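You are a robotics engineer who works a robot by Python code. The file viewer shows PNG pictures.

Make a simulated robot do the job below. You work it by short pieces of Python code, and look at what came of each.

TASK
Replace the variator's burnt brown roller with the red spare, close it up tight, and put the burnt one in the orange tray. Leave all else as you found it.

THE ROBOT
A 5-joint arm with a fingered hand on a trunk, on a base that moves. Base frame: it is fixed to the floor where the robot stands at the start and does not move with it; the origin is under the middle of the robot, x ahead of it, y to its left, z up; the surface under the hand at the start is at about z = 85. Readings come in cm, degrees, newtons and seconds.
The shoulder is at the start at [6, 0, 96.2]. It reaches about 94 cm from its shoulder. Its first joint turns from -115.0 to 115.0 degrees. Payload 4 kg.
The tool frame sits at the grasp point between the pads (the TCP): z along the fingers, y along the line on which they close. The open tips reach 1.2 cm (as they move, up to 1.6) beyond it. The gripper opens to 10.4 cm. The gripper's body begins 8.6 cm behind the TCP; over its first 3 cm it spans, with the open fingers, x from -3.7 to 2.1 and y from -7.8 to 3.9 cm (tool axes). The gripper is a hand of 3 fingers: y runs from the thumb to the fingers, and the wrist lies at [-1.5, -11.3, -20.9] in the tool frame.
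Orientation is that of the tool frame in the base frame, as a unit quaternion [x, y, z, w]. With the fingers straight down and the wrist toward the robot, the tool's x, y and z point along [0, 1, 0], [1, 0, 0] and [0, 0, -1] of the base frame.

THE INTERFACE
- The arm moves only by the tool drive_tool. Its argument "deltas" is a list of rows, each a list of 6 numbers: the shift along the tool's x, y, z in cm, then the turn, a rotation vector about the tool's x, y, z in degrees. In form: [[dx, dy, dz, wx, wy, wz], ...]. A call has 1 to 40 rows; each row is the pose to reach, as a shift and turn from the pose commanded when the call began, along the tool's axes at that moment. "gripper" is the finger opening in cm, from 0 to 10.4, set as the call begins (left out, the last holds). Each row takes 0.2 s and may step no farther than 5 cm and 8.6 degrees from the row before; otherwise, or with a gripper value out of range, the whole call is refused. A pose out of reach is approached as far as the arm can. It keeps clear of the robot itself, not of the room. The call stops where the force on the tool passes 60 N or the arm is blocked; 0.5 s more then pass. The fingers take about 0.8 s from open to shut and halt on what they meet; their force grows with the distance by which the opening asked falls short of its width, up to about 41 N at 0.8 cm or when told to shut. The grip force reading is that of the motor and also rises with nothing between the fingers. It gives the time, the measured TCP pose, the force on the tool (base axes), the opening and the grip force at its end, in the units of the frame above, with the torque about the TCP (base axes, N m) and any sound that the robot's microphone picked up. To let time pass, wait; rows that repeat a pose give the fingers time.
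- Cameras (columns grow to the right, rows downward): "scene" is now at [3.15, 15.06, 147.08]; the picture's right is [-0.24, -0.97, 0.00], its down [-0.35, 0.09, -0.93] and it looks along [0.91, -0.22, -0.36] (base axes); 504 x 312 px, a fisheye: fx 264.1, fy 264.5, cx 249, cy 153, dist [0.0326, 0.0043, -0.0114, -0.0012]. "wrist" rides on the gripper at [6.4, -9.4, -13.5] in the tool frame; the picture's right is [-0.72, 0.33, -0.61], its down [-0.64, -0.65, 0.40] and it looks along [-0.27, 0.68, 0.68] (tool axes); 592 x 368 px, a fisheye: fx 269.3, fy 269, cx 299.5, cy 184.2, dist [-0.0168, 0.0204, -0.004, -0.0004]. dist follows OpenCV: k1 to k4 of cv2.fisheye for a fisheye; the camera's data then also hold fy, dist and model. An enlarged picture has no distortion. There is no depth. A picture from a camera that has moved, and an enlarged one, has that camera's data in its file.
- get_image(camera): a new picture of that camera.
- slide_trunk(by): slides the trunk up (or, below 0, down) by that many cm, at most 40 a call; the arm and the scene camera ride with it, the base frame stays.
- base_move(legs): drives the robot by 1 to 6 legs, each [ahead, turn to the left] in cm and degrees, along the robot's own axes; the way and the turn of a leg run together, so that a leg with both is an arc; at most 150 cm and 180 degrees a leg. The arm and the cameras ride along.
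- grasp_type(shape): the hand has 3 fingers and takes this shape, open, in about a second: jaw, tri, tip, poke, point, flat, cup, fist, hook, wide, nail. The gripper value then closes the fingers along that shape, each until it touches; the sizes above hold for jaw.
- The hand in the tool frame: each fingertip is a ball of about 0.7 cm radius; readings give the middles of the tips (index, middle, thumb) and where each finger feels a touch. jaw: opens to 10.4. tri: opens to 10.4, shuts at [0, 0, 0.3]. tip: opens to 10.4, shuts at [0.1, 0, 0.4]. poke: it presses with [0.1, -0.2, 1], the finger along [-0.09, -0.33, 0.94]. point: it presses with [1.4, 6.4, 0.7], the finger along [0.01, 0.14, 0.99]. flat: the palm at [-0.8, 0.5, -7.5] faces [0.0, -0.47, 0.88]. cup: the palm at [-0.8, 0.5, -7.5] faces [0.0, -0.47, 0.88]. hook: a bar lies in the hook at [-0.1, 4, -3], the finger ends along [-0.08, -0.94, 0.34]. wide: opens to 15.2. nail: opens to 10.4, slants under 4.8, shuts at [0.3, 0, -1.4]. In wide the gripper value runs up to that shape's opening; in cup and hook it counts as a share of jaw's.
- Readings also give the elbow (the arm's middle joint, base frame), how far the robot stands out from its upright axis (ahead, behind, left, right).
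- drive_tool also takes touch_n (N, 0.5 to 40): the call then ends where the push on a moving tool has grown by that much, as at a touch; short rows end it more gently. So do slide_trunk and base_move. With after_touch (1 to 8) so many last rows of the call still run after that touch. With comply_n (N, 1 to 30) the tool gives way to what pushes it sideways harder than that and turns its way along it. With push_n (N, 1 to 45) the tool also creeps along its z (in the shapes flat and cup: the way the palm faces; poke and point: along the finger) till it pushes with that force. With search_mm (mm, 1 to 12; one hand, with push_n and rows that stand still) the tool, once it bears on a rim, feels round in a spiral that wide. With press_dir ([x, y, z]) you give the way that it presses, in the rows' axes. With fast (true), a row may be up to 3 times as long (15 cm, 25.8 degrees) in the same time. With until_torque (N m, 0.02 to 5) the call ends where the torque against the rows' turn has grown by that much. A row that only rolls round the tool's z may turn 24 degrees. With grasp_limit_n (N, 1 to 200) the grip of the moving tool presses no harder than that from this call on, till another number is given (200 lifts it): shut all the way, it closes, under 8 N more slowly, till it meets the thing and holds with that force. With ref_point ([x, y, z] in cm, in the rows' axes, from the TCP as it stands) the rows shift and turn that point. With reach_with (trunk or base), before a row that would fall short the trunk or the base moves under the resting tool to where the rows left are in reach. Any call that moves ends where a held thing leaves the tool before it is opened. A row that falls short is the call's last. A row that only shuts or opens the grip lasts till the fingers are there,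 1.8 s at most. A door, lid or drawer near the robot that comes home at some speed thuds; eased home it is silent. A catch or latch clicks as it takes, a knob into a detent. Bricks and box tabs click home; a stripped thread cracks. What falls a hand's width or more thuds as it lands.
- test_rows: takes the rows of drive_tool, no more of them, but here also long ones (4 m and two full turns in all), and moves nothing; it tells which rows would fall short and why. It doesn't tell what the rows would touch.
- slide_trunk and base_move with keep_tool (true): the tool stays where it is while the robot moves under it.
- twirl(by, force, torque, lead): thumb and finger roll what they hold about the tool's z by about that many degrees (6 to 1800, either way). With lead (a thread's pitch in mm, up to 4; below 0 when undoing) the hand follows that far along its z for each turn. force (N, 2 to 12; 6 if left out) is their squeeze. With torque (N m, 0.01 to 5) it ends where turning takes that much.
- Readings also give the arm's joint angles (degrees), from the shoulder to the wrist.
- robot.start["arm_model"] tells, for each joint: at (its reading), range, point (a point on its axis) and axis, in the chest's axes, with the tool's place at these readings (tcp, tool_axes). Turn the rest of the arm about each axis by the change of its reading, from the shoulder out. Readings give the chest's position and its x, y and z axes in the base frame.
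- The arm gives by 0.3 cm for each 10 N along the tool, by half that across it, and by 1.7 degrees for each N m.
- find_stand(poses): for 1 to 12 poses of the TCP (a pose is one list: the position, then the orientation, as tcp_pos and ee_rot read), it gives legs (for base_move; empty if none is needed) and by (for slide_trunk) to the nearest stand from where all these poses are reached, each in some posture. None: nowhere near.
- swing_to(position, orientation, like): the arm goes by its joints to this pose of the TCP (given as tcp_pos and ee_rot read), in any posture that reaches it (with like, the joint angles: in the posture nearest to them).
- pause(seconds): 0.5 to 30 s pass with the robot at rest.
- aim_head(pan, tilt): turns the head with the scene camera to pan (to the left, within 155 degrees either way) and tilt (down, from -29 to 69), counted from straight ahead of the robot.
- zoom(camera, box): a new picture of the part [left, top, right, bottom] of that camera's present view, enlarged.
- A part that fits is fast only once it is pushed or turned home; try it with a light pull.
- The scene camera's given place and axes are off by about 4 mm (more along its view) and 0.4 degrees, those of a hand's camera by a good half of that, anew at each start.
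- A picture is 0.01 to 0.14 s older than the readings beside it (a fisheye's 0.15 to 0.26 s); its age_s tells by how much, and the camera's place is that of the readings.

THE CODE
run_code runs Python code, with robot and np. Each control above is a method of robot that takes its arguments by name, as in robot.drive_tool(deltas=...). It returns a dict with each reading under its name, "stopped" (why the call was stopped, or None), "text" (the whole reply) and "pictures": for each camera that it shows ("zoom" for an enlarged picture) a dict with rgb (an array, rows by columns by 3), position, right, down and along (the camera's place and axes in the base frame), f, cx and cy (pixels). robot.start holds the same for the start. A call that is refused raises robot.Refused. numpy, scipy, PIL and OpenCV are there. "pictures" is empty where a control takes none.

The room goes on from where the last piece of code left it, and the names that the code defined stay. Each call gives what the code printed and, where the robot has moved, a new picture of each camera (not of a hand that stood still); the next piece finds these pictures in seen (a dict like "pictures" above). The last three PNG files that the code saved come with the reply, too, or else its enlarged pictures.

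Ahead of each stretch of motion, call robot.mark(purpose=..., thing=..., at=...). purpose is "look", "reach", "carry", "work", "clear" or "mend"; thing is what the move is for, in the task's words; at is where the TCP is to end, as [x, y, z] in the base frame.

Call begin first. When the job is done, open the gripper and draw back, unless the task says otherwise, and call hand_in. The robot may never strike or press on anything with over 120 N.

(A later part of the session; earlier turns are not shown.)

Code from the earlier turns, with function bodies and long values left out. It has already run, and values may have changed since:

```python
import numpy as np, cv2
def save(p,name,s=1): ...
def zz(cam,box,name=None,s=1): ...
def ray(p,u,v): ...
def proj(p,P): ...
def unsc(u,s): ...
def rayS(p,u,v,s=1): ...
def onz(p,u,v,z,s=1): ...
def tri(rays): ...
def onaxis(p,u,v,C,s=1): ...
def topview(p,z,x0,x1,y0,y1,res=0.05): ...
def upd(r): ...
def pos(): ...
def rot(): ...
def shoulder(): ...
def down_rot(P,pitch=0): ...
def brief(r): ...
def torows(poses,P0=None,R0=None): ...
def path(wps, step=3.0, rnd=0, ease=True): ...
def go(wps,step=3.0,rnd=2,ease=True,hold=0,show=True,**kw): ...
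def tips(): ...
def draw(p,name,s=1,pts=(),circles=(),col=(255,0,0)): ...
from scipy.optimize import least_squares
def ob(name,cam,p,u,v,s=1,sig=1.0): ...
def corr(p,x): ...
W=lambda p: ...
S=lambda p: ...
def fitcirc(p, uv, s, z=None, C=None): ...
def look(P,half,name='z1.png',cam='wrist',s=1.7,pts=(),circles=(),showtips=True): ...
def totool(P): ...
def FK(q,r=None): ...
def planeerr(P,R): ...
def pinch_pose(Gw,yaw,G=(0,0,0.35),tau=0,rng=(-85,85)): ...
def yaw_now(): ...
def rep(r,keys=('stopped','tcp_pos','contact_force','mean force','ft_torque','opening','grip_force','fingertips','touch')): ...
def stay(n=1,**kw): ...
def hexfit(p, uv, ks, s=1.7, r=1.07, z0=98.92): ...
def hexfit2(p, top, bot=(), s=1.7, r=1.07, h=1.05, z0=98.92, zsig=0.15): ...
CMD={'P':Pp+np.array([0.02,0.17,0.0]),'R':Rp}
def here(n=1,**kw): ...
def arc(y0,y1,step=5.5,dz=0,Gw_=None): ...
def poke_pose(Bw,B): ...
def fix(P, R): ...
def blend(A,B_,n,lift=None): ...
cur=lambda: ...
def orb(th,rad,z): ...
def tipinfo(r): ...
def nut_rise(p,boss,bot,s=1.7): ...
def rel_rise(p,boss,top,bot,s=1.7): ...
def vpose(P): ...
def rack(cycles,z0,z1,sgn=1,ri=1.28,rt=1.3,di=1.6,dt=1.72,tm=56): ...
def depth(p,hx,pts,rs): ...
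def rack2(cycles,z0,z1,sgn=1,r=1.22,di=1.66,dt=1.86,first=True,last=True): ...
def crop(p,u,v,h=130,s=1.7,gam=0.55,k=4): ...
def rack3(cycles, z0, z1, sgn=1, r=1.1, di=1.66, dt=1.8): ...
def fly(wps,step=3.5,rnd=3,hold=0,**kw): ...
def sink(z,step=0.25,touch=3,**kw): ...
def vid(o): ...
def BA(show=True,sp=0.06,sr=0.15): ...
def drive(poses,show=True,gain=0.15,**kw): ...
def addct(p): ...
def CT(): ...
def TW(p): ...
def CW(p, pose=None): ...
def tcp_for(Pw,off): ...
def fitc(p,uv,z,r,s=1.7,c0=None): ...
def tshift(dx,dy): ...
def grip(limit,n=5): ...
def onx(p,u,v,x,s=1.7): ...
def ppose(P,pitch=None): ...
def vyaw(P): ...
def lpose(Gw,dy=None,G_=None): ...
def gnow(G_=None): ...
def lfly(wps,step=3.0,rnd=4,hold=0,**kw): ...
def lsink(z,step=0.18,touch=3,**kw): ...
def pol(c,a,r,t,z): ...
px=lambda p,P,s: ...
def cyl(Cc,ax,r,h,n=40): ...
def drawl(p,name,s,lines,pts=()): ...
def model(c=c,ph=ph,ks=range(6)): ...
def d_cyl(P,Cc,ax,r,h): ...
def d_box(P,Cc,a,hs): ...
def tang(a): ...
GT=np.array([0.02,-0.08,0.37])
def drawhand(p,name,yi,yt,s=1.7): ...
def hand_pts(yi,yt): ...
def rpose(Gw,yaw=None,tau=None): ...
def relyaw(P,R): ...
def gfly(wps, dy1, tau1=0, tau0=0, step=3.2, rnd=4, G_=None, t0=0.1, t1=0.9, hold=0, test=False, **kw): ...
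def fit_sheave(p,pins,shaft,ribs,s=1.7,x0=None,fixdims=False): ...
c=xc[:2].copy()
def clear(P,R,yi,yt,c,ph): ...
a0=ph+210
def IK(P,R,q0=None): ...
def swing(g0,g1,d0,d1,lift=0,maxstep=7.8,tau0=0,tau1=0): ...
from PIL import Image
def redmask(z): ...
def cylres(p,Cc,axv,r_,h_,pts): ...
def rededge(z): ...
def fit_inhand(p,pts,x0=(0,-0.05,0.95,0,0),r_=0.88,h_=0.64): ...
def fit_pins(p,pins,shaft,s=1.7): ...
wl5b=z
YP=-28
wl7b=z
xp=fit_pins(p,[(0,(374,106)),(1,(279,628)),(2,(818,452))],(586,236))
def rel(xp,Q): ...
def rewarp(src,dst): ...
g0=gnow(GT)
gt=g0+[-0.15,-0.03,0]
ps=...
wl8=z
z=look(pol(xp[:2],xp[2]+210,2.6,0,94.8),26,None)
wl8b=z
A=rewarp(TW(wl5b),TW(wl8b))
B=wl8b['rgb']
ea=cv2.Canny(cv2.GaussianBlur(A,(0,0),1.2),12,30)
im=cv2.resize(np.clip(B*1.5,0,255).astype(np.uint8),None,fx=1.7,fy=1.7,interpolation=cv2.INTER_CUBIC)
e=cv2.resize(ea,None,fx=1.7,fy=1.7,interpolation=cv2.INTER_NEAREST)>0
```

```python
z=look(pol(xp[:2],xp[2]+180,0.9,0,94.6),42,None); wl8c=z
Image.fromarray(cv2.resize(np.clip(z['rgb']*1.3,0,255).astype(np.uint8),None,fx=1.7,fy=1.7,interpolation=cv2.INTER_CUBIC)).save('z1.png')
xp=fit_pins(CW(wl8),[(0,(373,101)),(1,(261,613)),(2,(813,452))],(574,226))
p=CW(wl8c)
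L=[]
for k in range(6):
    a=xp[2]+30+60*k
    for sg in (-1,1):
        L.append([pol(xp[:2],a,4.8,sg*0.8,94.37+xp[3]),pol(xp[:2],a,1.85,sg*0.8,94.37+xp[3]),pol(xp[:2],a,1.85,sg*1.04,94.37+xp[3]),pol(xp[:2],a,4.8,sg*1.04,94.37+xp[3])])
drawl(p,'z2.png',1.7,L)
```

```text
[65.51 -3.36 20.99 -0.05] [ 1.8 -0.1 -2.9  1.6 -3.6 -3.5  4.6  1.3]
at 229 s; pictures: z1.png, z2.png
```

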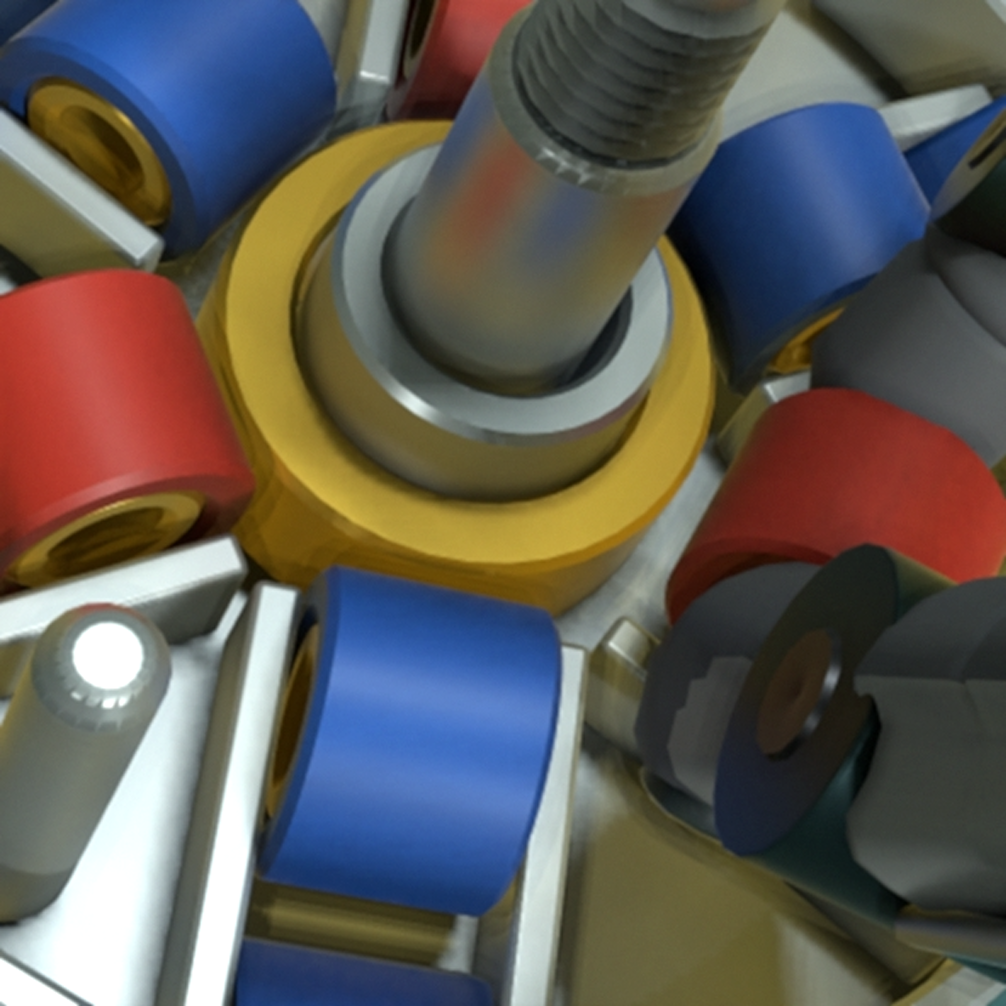

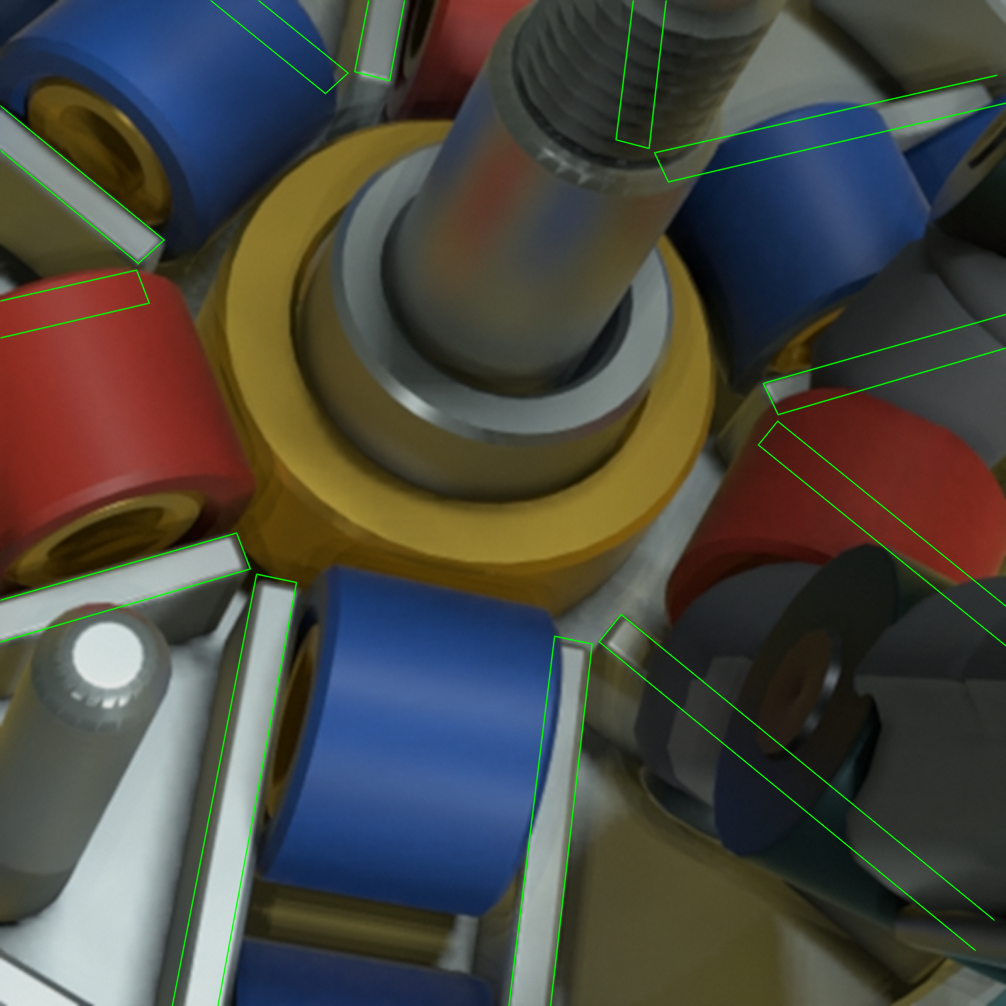

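```python
p=CW(wl8b); P,R=cur()
cs=rededge(wl8b); hull=cv2.convexHull(cs.astype(np.float32))
man=np.array([(345,525),(342,500),(348,475),(365,440),(385,405),(420,342),(450,295),(470,267),(500,248),(535,239),(575,241),(620,256),(690,289),(725,313),(755,348),(773,385),(778,420),(770,455)],float)
pts=(man+0.5)/1.7-0.5
aa=xp[2]+210
def mk(x): 
    a_=np.radians(aa+90+x[3]); return pol(xp[:2],aa,x[0],x[1],x[2]+xp[3]),np.array([np.cos(a_),np.sin(a_),np.radians(x[4])])/np.hypot(1,np.radians(x[4]))
for zc in (95.0,95.1,95.2,95.3):
    f=lambda x: cylres(p,*mk([x[0],x[1],zc,x[2]*30,x[3]*30]),x[4],x[5],pts)
    o=least_squares(f,[2.7,0,0.1,0,0.88,0.64],jac=lambda x:np.array([(f(x+e*0.01)-f(x-e*0.01))/0.02 for e in np.eye(6)]).T)
    x=o.x; Cc,axv=mk([x[0],x[1],zc,x[2]*30,x[3]*30]); print(zc,x[:2],x[2:4]*30,x[4:],np.abs(o.fun).max().round(1),'tool',R.inv().apply(Cc-P))
    if zc==95.2: drawl(p,'z1.png',1.7,cyl(Cc,axv,x[4],x[5])+L)
```

```text
95.0 [2.74 0.07] [ 7.75 -3.05] [0.9  0.63] 1.8 tool [-0.16  0.12  0.99]
95.1 [2.74 0.01] [ 7.75 -3.05] [0.9  0.63] 1.8 tool [-0.11  0.06  0.9 ]
95.2 [ 2.73 -0.06] [ 7.75 -3.05] [0.89 0.62] 1.8 tool [-0.07 -0.    0.8 ]
95.3 [ 2.73 -0.12] [ 7.75 -3.05] [0.89 0.62] 1.8 tool [-0.02 -0.06  0.71]
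at 229 s; pictures: z1.png
```

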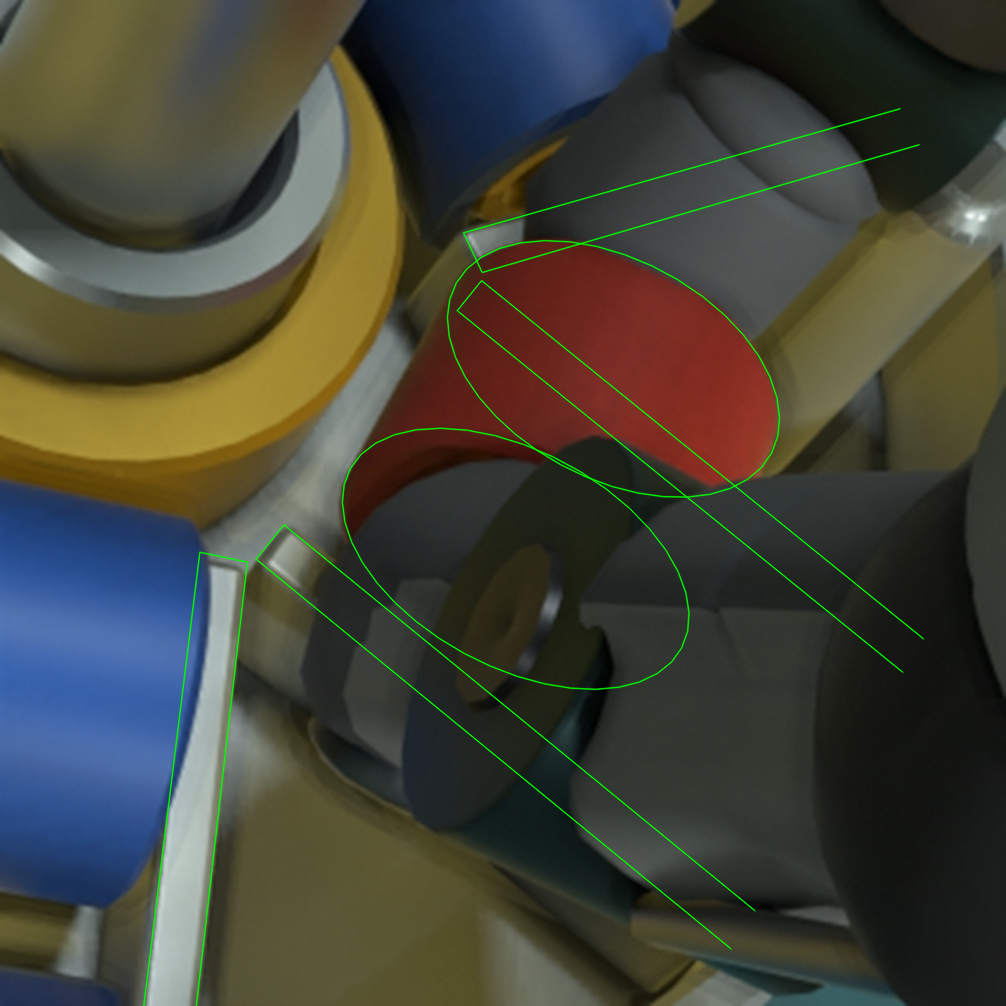

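```python
Cc,axv=mk([2.73,-0.06,95.2,7.75,-3.05]); IC=R.inv().apply(Cc-P); IA=R.inv().apply(axv); print(IC,IA)
YP=-31; TP=-2
tgt=pol(xp[:2],aa,2.70,0.045,95.2+xp[3])
g0=gnow(GT); P1,R1=rpose(g0,YP,TP); off=P1+R1.apply(IC)-g0; gt=tgt-off; a_=R1.apply(IA)
print(g0,gt,np.degrees(np.arctan2(a_[1],a_[0]))-(aa-270),np.degrees(a_[2]))
for z_ in (95.6,95.4,95.2): print(z_,clear(*rpose([gt[0],gt[1],z_],YP,TP),1.2,1.3,xp[:2],xp[2]))
ps=[rpose(g0+[0,0,0.3],-28,-1),rpose([*(0.4*g0+0.6*gt)[:2],95.95],-30,-1.6),rpose([gt[0],gt[1],95.88],YP,TP)]+[rpose([gt[0],gt[1],z_],YP,TP) for z_ in (95.72,95.58,95.45,95.32,95.2,95.1)]
r=drive(ps,touch_n=3.5)
print(gnow(GT))
z=look(pol(c,a0,1.0,0,95.5),78,'z1.png',showtips=False); wl9=z
z=look(pol(c,a0,2.3,0,94.5),14,'z2.png',cam='scene',s=2,showtips=False)
```

```text
[-0.06 -0.    0.8 ] [-0.07  1.    0.05]
[63.65 -5.44 95.59] [63.73 -5.49 95.59] 4.9703077018258455 -2.214214932427722
95.6 {'idx-pin': -0.26, 'idx-brown': 0.01, 'thumb-brown': -0.0}
95.4 {'idx-pin': -0.31, 'idx-brown': -0.08, 'thumb-brown': -0.11}
95.2 {'idx-pin': -0.36, 'idx-ribF': 0.15, 'idx-brown': -0.13, 'thumb-ribN': 0.12, 'thumb-brown': -0.17}
   cmd [63.72 -5.64 95.96]
t 231.8 yaw -30.9 {'stopped': "stopped in row 9: the force on the tool changed by as much as was asked; the commanded pose now lies on the row's line, as far along as the tool got", 'tcp_pos': [63.9, -5.62, 95.96], 'contact_force': [0.5, -0.5, 2.3], 'ft_torque': [0.05, 0.04, 0.02], 'opening': 1.11, 'grip_force': 5.0, 'fingertips': [[0.08, 1.25, 0.43], [-0.94, -0.31, -5.67], [0.09, -1.28, 0.33]], 'touch': [[0.14, 0.77, 0.24], None, [-0.07, -0.66, 0.33]]} []
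[63.73 -5.49 95.61]
at 233 s; pictures: scene, wrist, z1.png, z2.png
```

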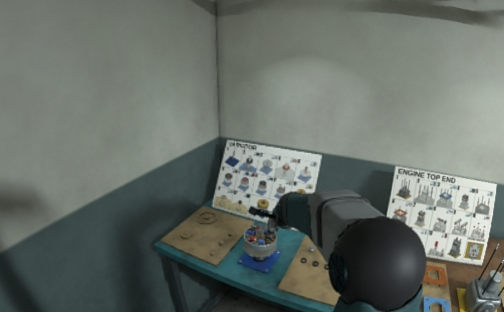

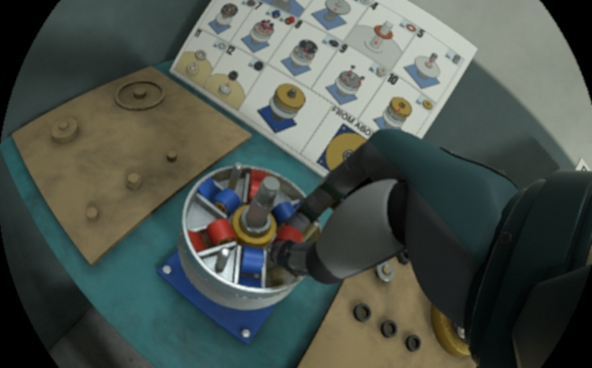

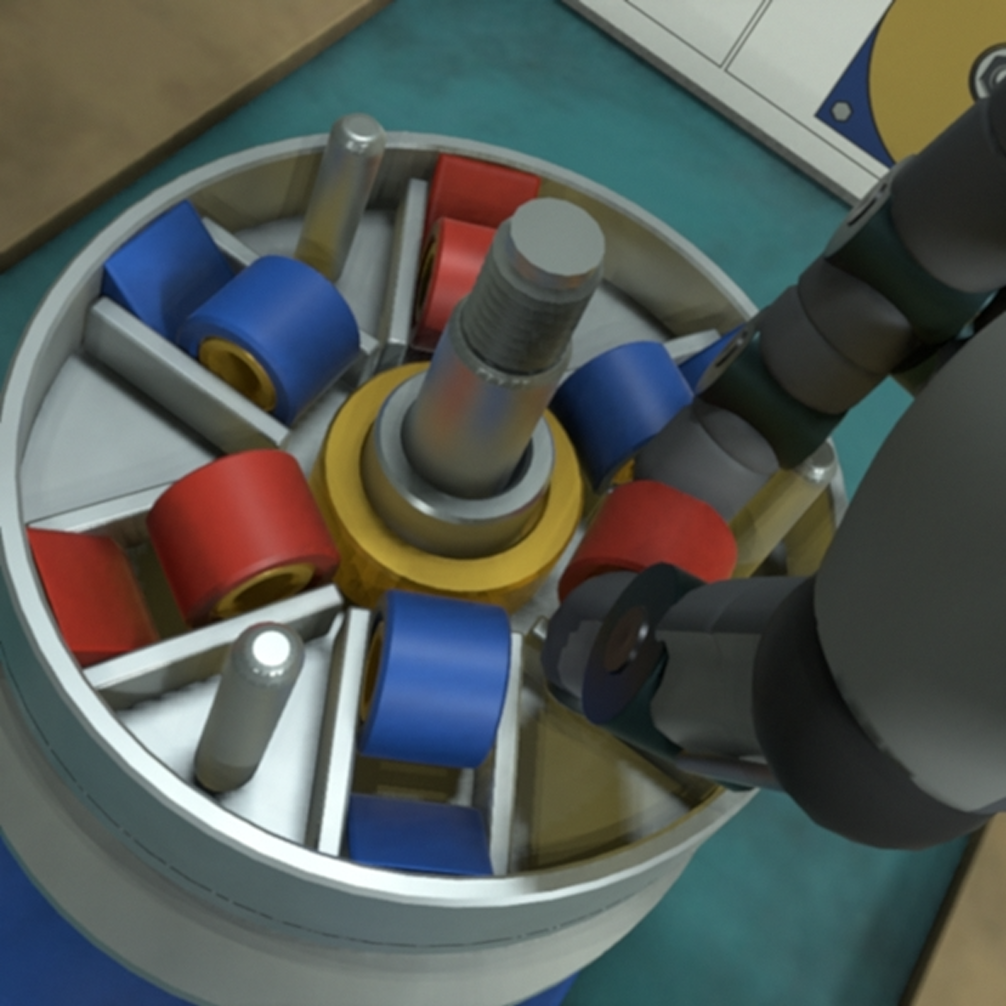

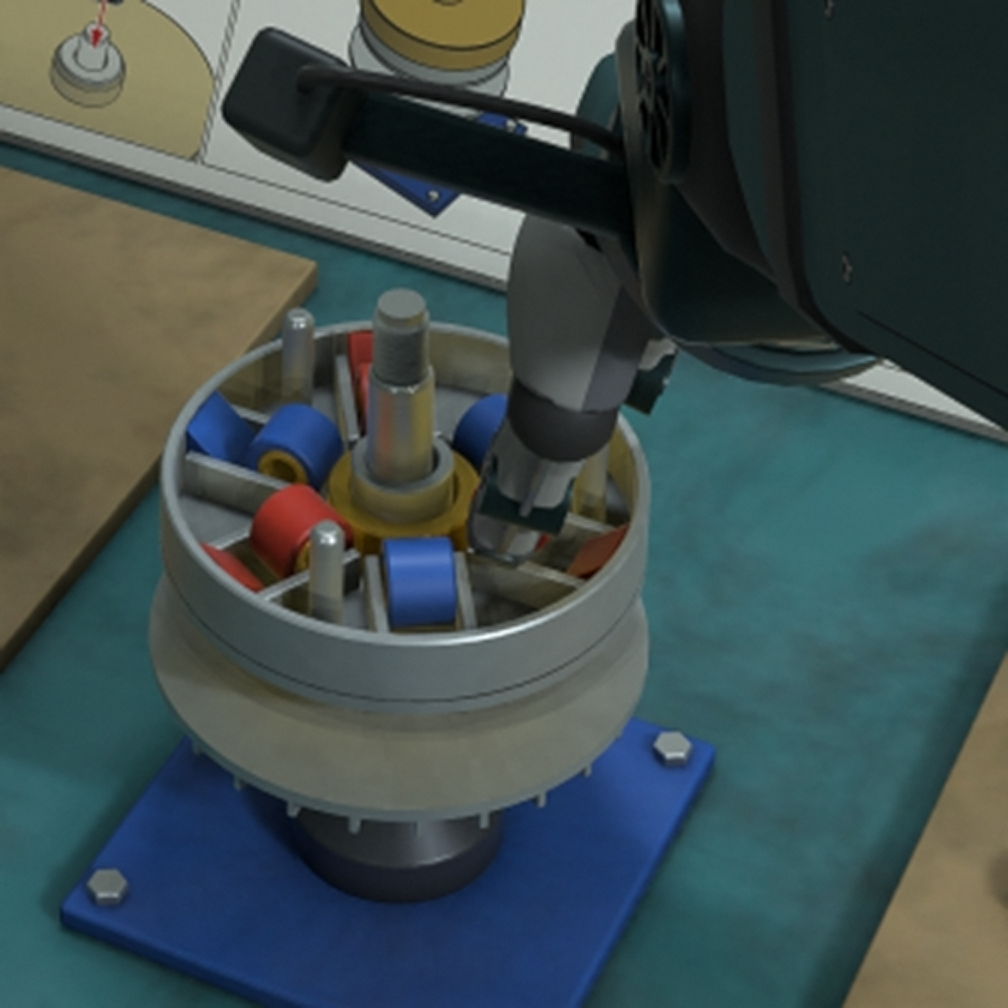

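```python
z=look(pol(c,a0,1.0,0,95.5),78,'z1.png',showtips=False); wl9=z
z=look(pol(xp[:2],xp[2]+210,2.6,0,94.8),26,None); wl9b=z
Image.fromarray(cv2.resize(np.clip(z['rgb']*1.5,0,255).astype(np.uint8),None,fx=1.7,fy=1.7,interpolation=cv2.INTER_CUBIC)).save('z2.png')
z=look(pol(xp[:2],xp[2]+180,0.9,0,94.6),42,None); wl9c=z
Image.fromarray(cv2.resize(np.clip(z['rgb']*1.3,0,255).astype(np.uint8),None,fx=1.7,fy=1.7,interpolation=cv2.INTER_CUBIC)).save('z3.png')
```

```text
at 235 s; pictures: z1.png, z2.png, z3.png
```

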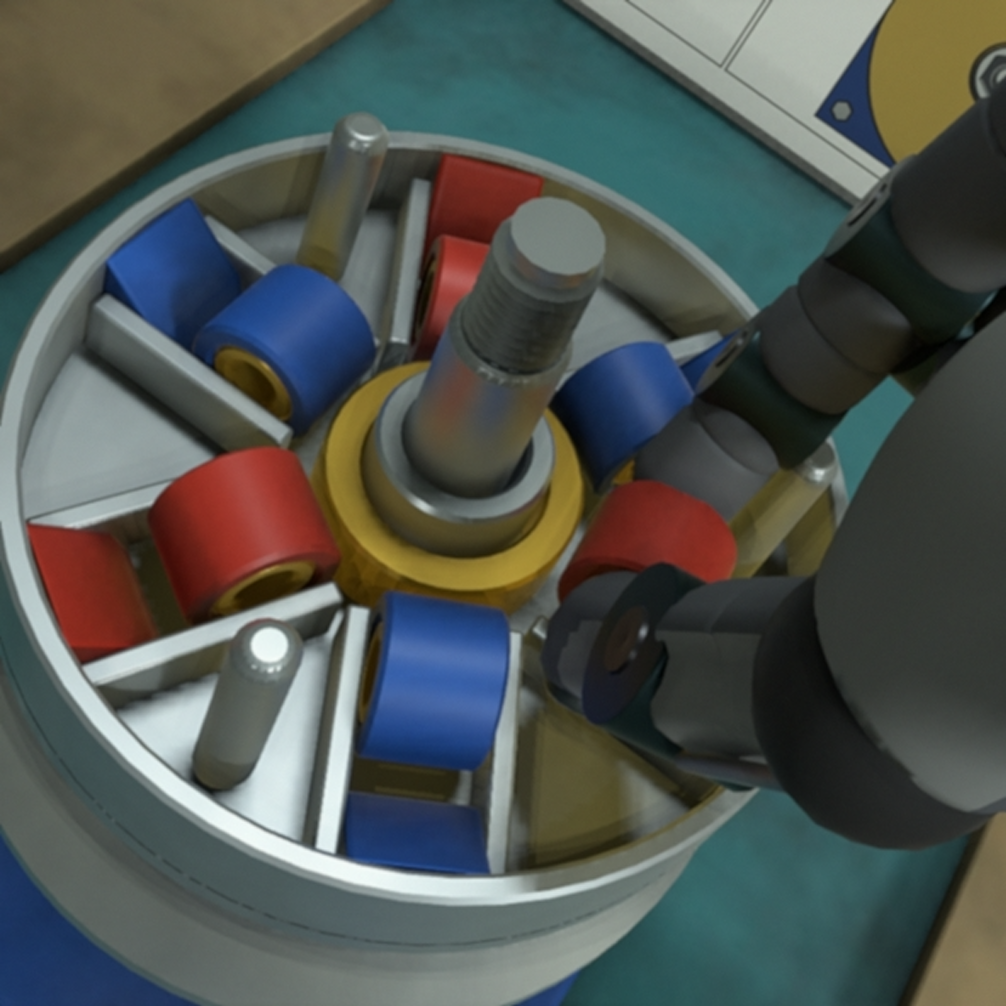

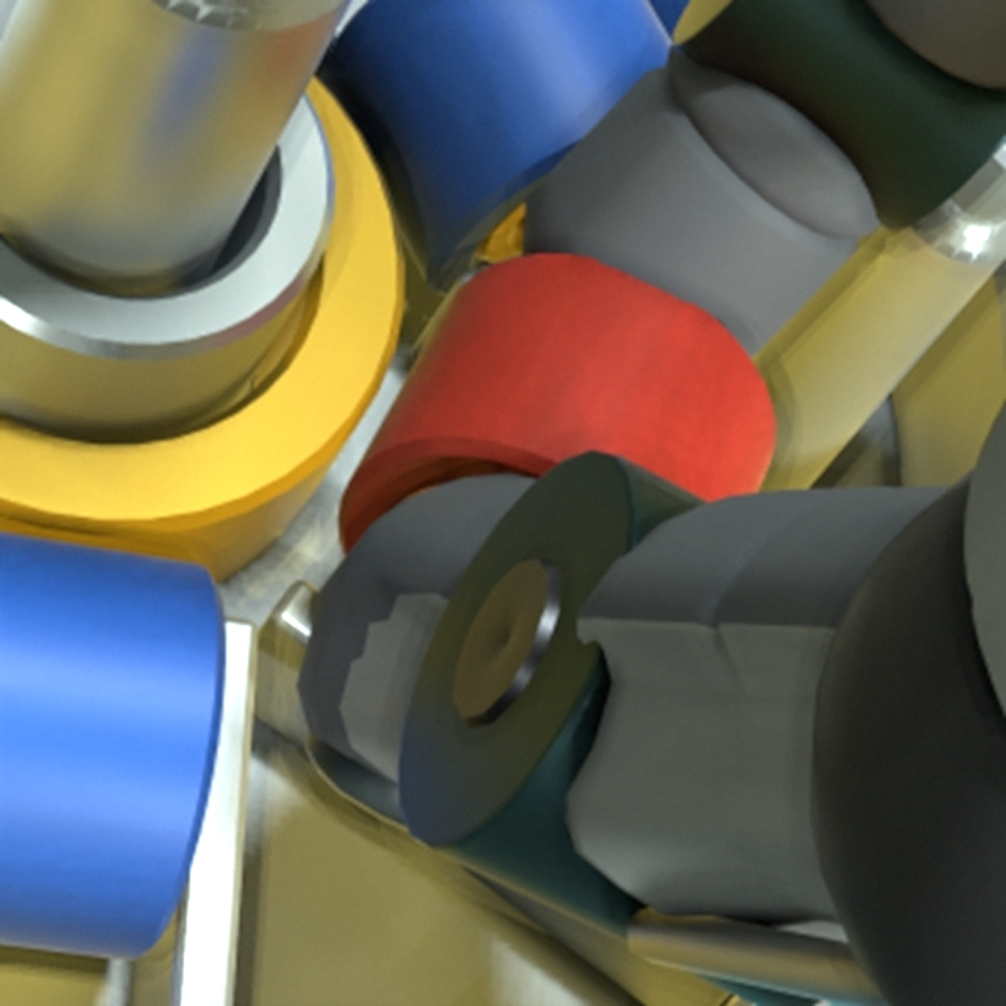

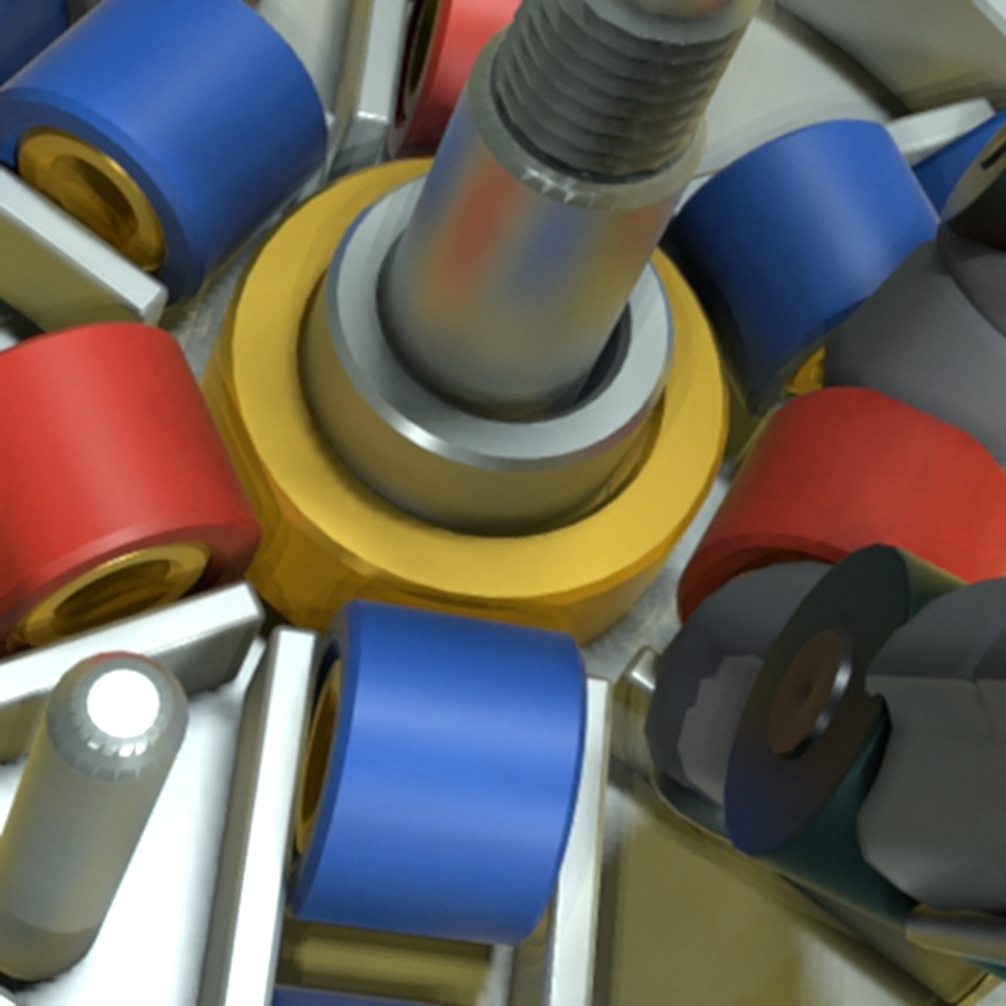

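```python
def ribs(xp):
    L=[]
    for k in range(6):
        a=xp[2]+30+60*k
        for sg in (-1,1):
            L.append([pol(xp[:2],a,4.8,sg*0.8,94.37+xp[3]),pol(xp[:2],a,1.87,sg*0.8,94.37+xp[3]),pol(xp[:2],a,1.87,sg*1.03,94.37+xp[3]),pol(xp[:2],a,4.8,sg*1.03,94.37+xp[3])])
    return L
xp=fit_pins(CW(wl9),[(0,(363,128)),(1,(268,645)),(2,(822,465))],(558,236))
drawl(CW(wl9c),'z2.png',1.7,ribs(xp))
p=CW(wl9b); P,R=cur(); aa=xp[2]+210
man=np.array([(343,545),(339,520),(346,490),(365,452),(385,417),(420,355),(448,308),(468,281),(497,262),(535,253),(575,255),(620,272),(690,303),(722,326),(752,361),(770,398),(775,435),(768,470)],float)
pts=(man+0.5)/1.7-0.5
for zc in (95.0,95.1,95.2,95.3):
    f=lambda x: cylres(p,*mk([x[0],x[1],zc,x[2]*30,x[3]*30]),x[4],x[5],pts)
    o=least_squares(f,[2.7,0,0.1,0,0.88,0.64],jac=lambda x:np.array([(f(x+e*0.01)-f(x-e*0.01))/0.02 for e in np.eye(6)]).T)
    x=o.x; Cc,axv=mk([x[0],x[1],zc,x[2]*30,x[3]*30]); print(zc,x[:2],x[2:4]*30,x[4:],np.abs(o.fun).max().round(1),'tool',R.inv().apply(Cc-P))
    if zc==95.2: drawl(p,'z1.png',1.7,cyl(Cc,axv,x[4],x[5])+ribs(xp))
pin=pol(xp[:2],xp[2]+240,3.98,0,96.37+xp[3]); print('pin in tool',R.inv().apply(pin-P))
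```

```text
[65.45 -3.43 19.25  0.13] [ 1.3  2.6 -6.9  1.  -3.9 -7.8  9.5  3.3]
95.0 [2.59 0.15] [ 6.86 -2.23] [0.89 0.64] 2.5 tool [-0.08  0.02  0.85]
95.1 [2.59 0.08] [ 6.86 -2.23] [0.89 0.63] 2.5 tool [-0.04 -0.04  0.76]
95.2 [2.59 0.01] [ 6.86 -2.23] [0.88 0.63] 2.5 tool [ 0.01 -0.1   0.67]
95.3 [ 2.59 -0.05] [ 6.86 -2.23] [0.88 0.62] 2.5 tool [ 0.05 -0.16  0.57]
pin in tool [-0.74  1.74 -0.76]
at 235 s; pictures: z2.png, z1.png
```

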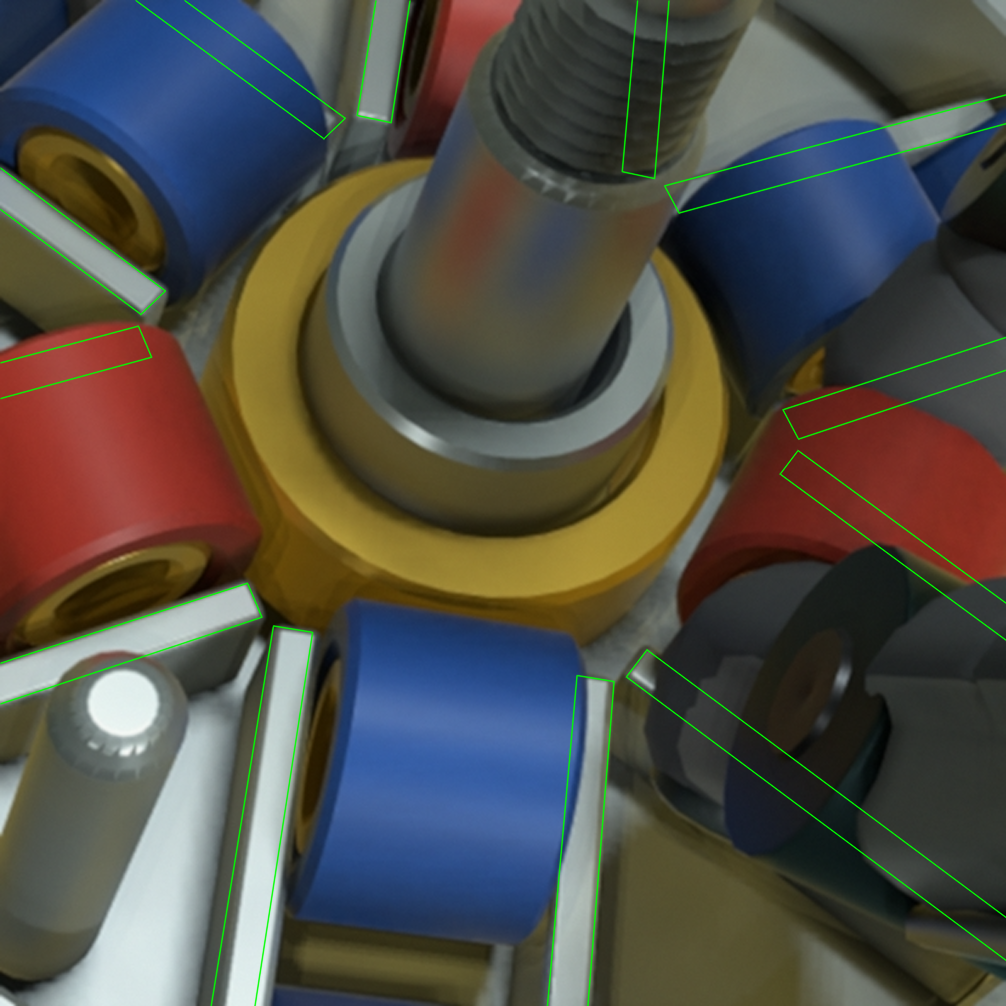

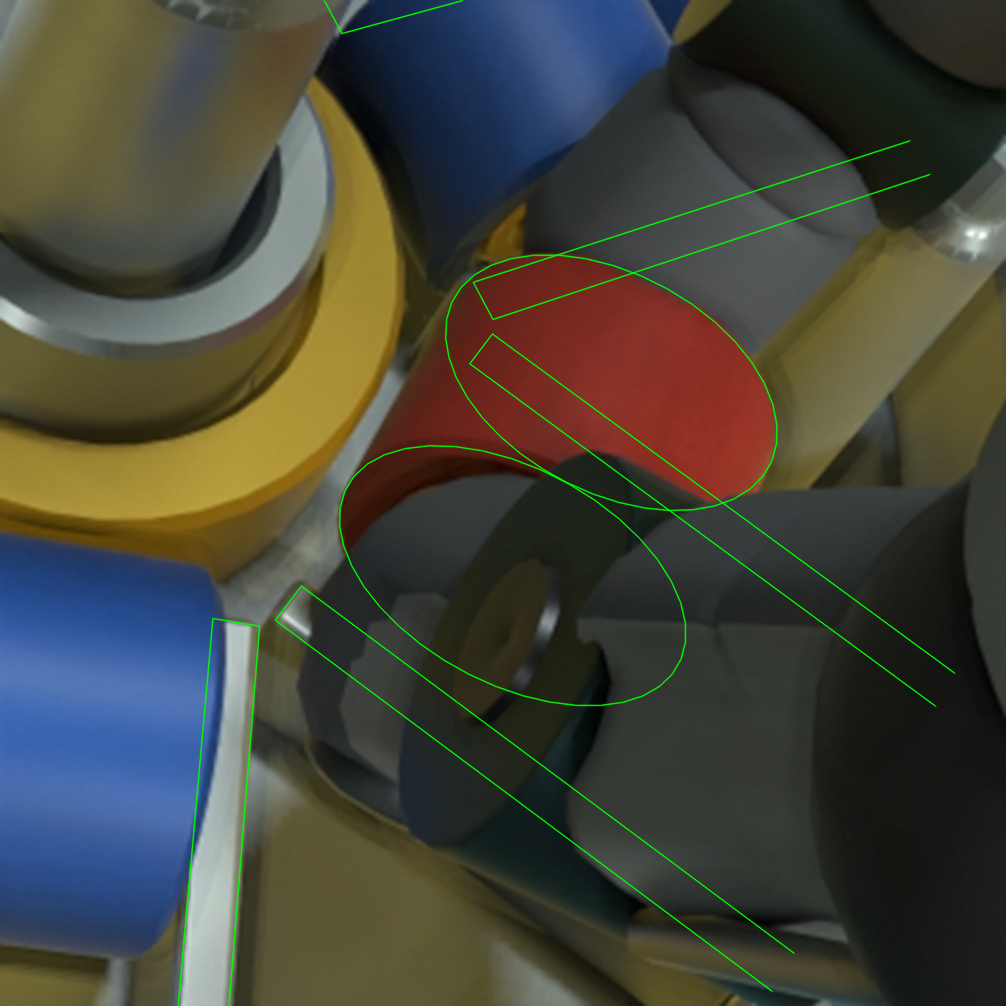

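```python
g0=gnow(GT); ur=np.array([np.cos(np.radians(aa)),np.sin(np.radians(aa)),0]); ut=np.array([-ur[1],ur[0],0])
gt=g0-0.08*ur-0.05*ut
ps=[rpose([gt[0],gt[1],z_],y_,TP) for z_,y_ in ((95.63,-30.5),(95.5,-30),(95.38,-30),(95.27,-30),(95.17,-30))]
r=drive(ps,touch_n=2.5)
print(gnow(GT))
z=look(pol(xp[:2],xp[2]+180,0.9,0,94.6),50,'z1.png',showtips=False); wl10=z
z=look(pol(c,a0,2.3,0,94.5),14,'z2.png',cam='scene',s=2,showtips=False)
```

```text
cmd [63.74 -5.55 95.87]
t 236.6 yaw -30.0 {'stopped': "stopped in row 5: the force on the tool changed by as much as was asked; the commanded pose now lies on the row's line, as far along as the tool got", 'tcp_pos': [63.67, -5.44, 95.92], 'contact_force': [0.2, 0.0, 2.2], 'ft_torque': [0.0, -0.01, -0.03], 'opening': 1.12, 'grip_force': 5.1, 'fingertips': [[0.08, 1.25, 0.43], [-0.94, -0.31, -5.67], [0.09, -1.28, 0.33]], 'touch': [[0.1, 0.7, 0.32], None, [0.05, -0.68, 0.25]]} []
[63.75 -5.4  95.53]
at 237 s; pictures: scene, wrist, z1.png, z2.png
```

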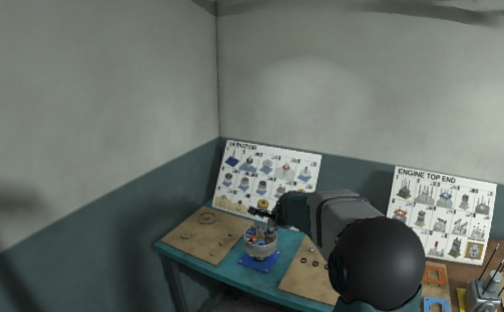

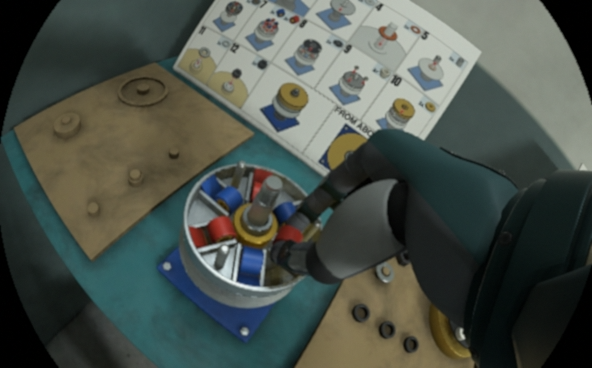

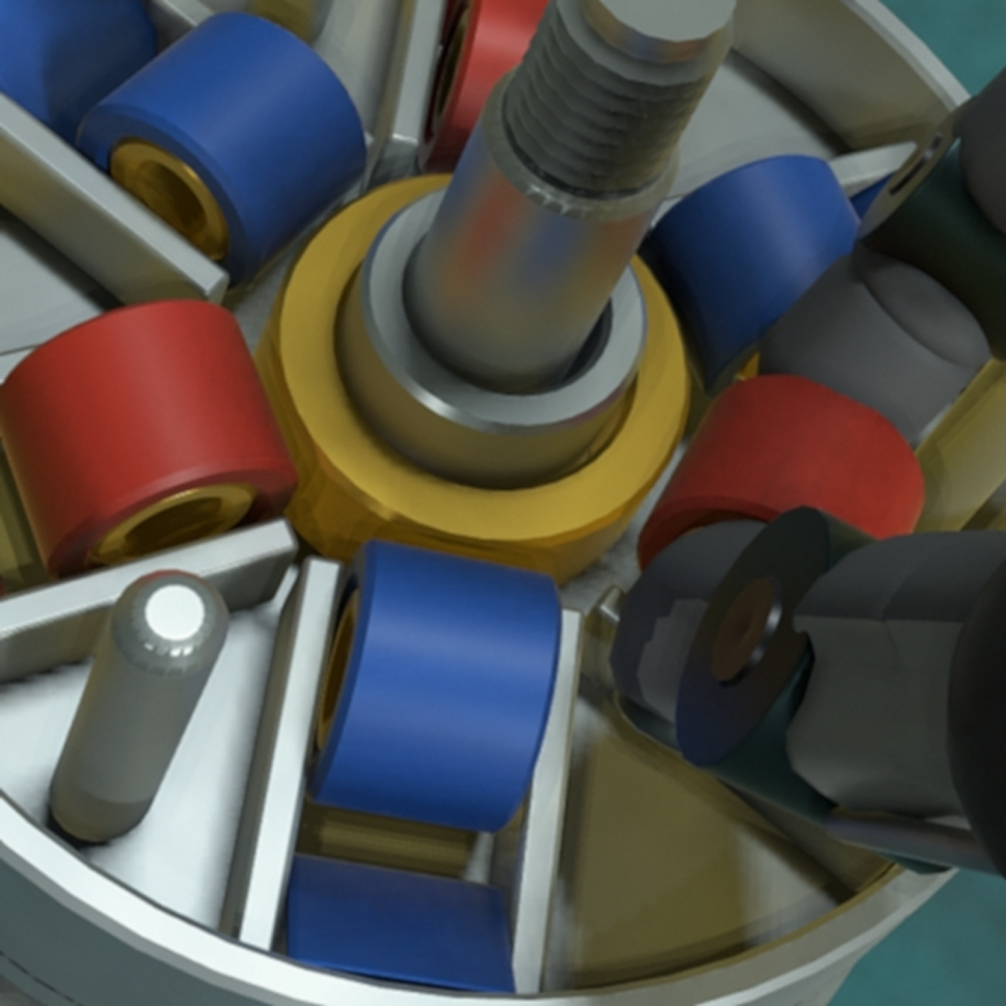

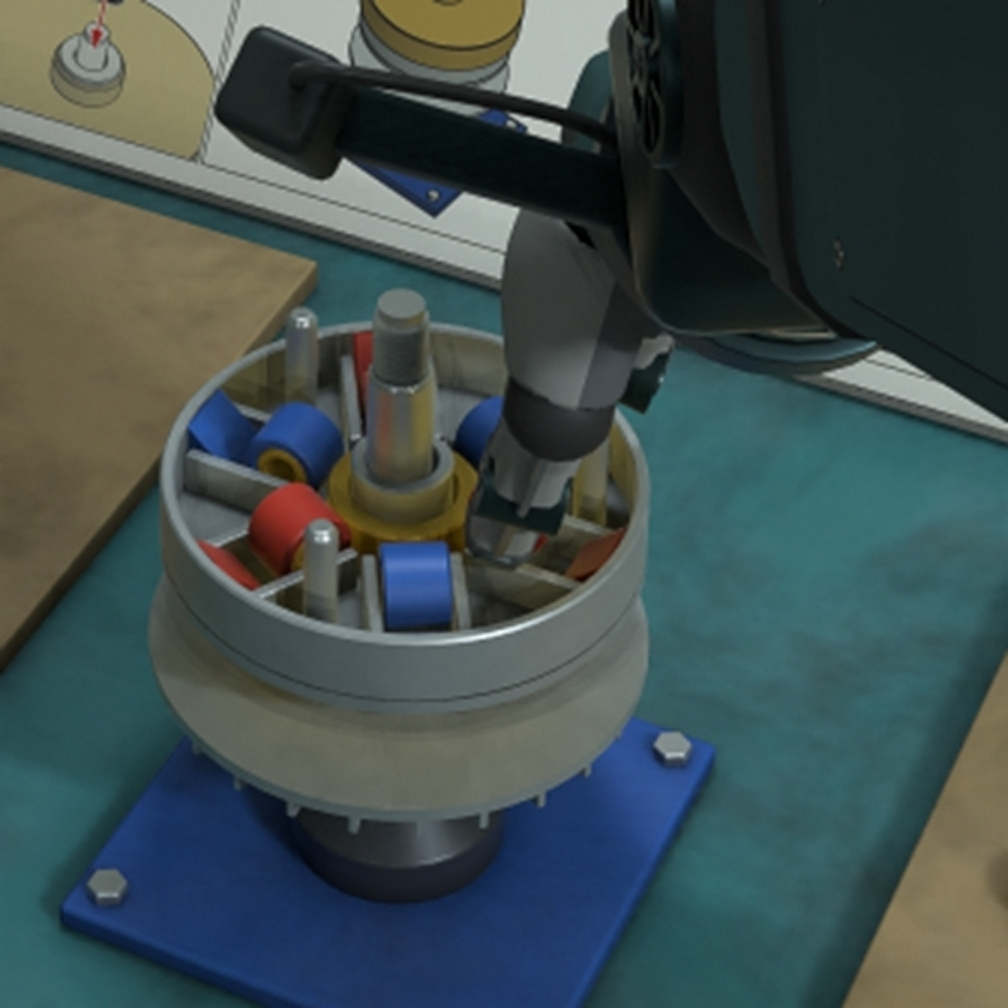

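```python
robot.mark(purpose='clear',thing='red spare roller',at=[float(v) for v in CMD['P']])
r=here(4,gripper=1.6)
z=look(pol(xp[:2],xp[2]+180,0.9,0,94.6),50,'z1.png',showtips=False); wl11=z
z=look(pol(c,a0,2.3,0,94.5),14,'z2.png',cam='scene',s=2,showtips=False)
```

```text
err [0.05 0.03 0.05] [ 0.14 -0.08 -0.05]
t 238.6 yaw -30.0 {'tcp_pos': [63.79, -5.52, 95.92], 'contact_force': [0.1, 1.2, 0.0], 'mean force': [0.03, -0.32, 1.43], 'ft_torque': [-0.02, -0.01, 0.01], 'opening': 1.42, 'grip_force': 0.1, 'fingertips': [[0.1, 1.47, 0.39], [-0.94, -0.31, -5.67], [0.07, -1.53, 0.26]], 'touch': [[0.23, 1.9, 0.55], None, None]} []
at 239 s; pictures: scene, wrist, z1.png, z2.png
```

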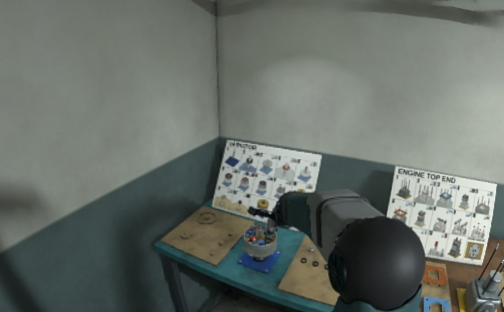

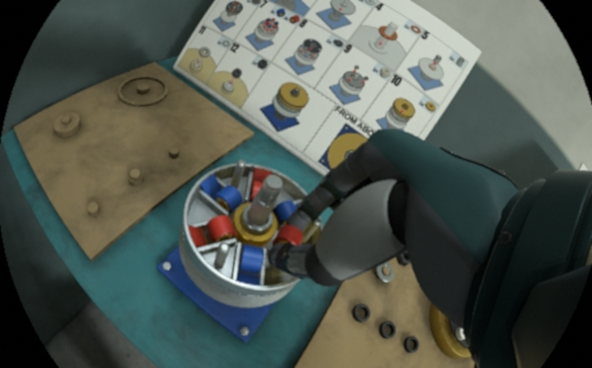

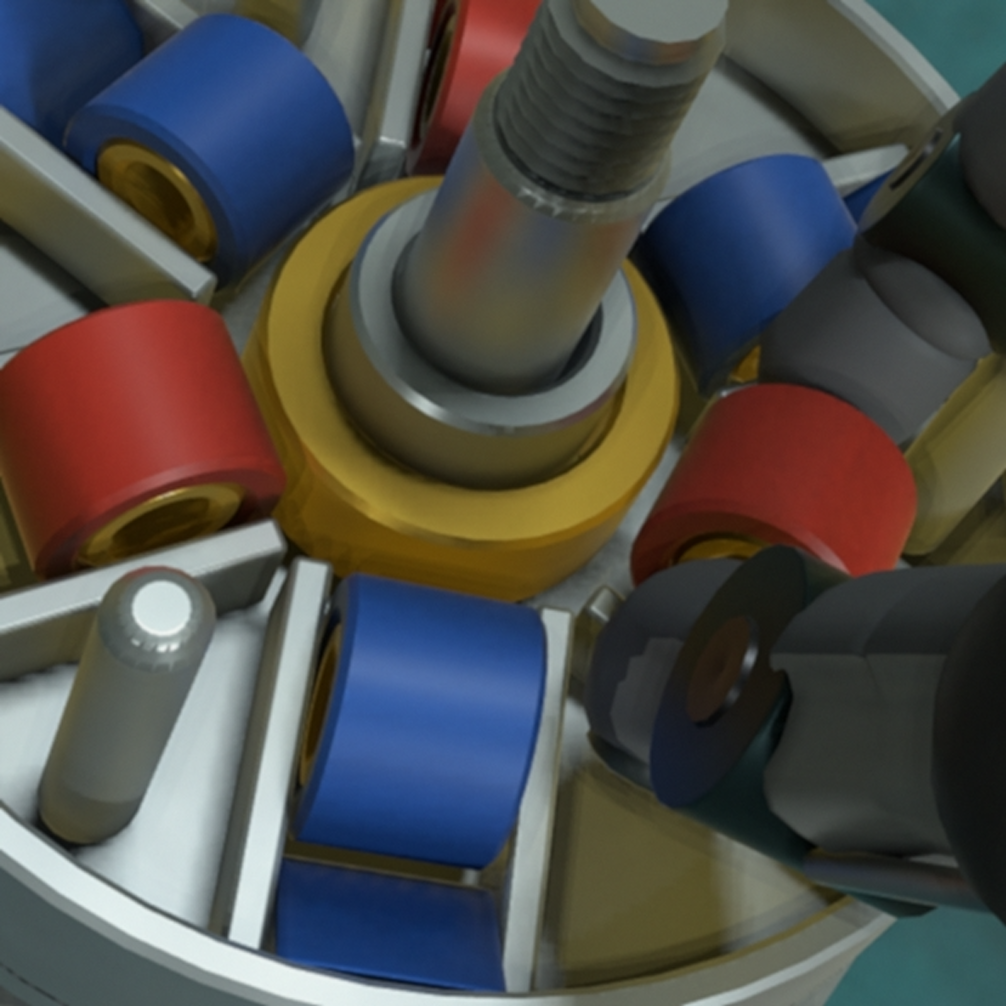

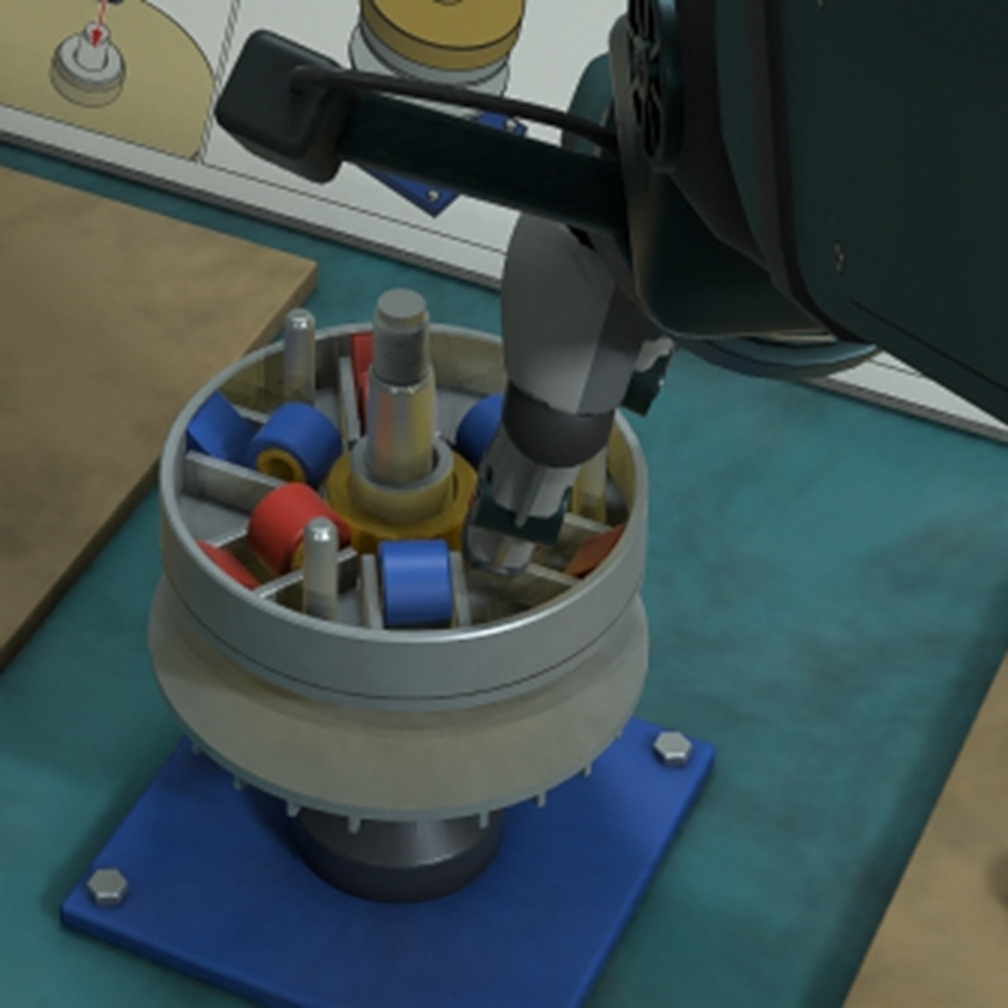

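```python
z=look(pol(c,a0,1.0,0,95.5),78,'z1.png',showtips=False); wl11=z
z=look(pol(xp[:2],xp[2]+210,2.6,0,94.8),26,None); wl11b=z
Image.fromarray(cv2.resize(np.clip(z['rgb']*1.5,0,255).astype(np.uint8),None,fx=1.7,fy=1.7,interpolation=cv2.INTER_CUBIC)).save('z2.png')
```

```text
at 239 s; pictures: z1.png, z2.png
```

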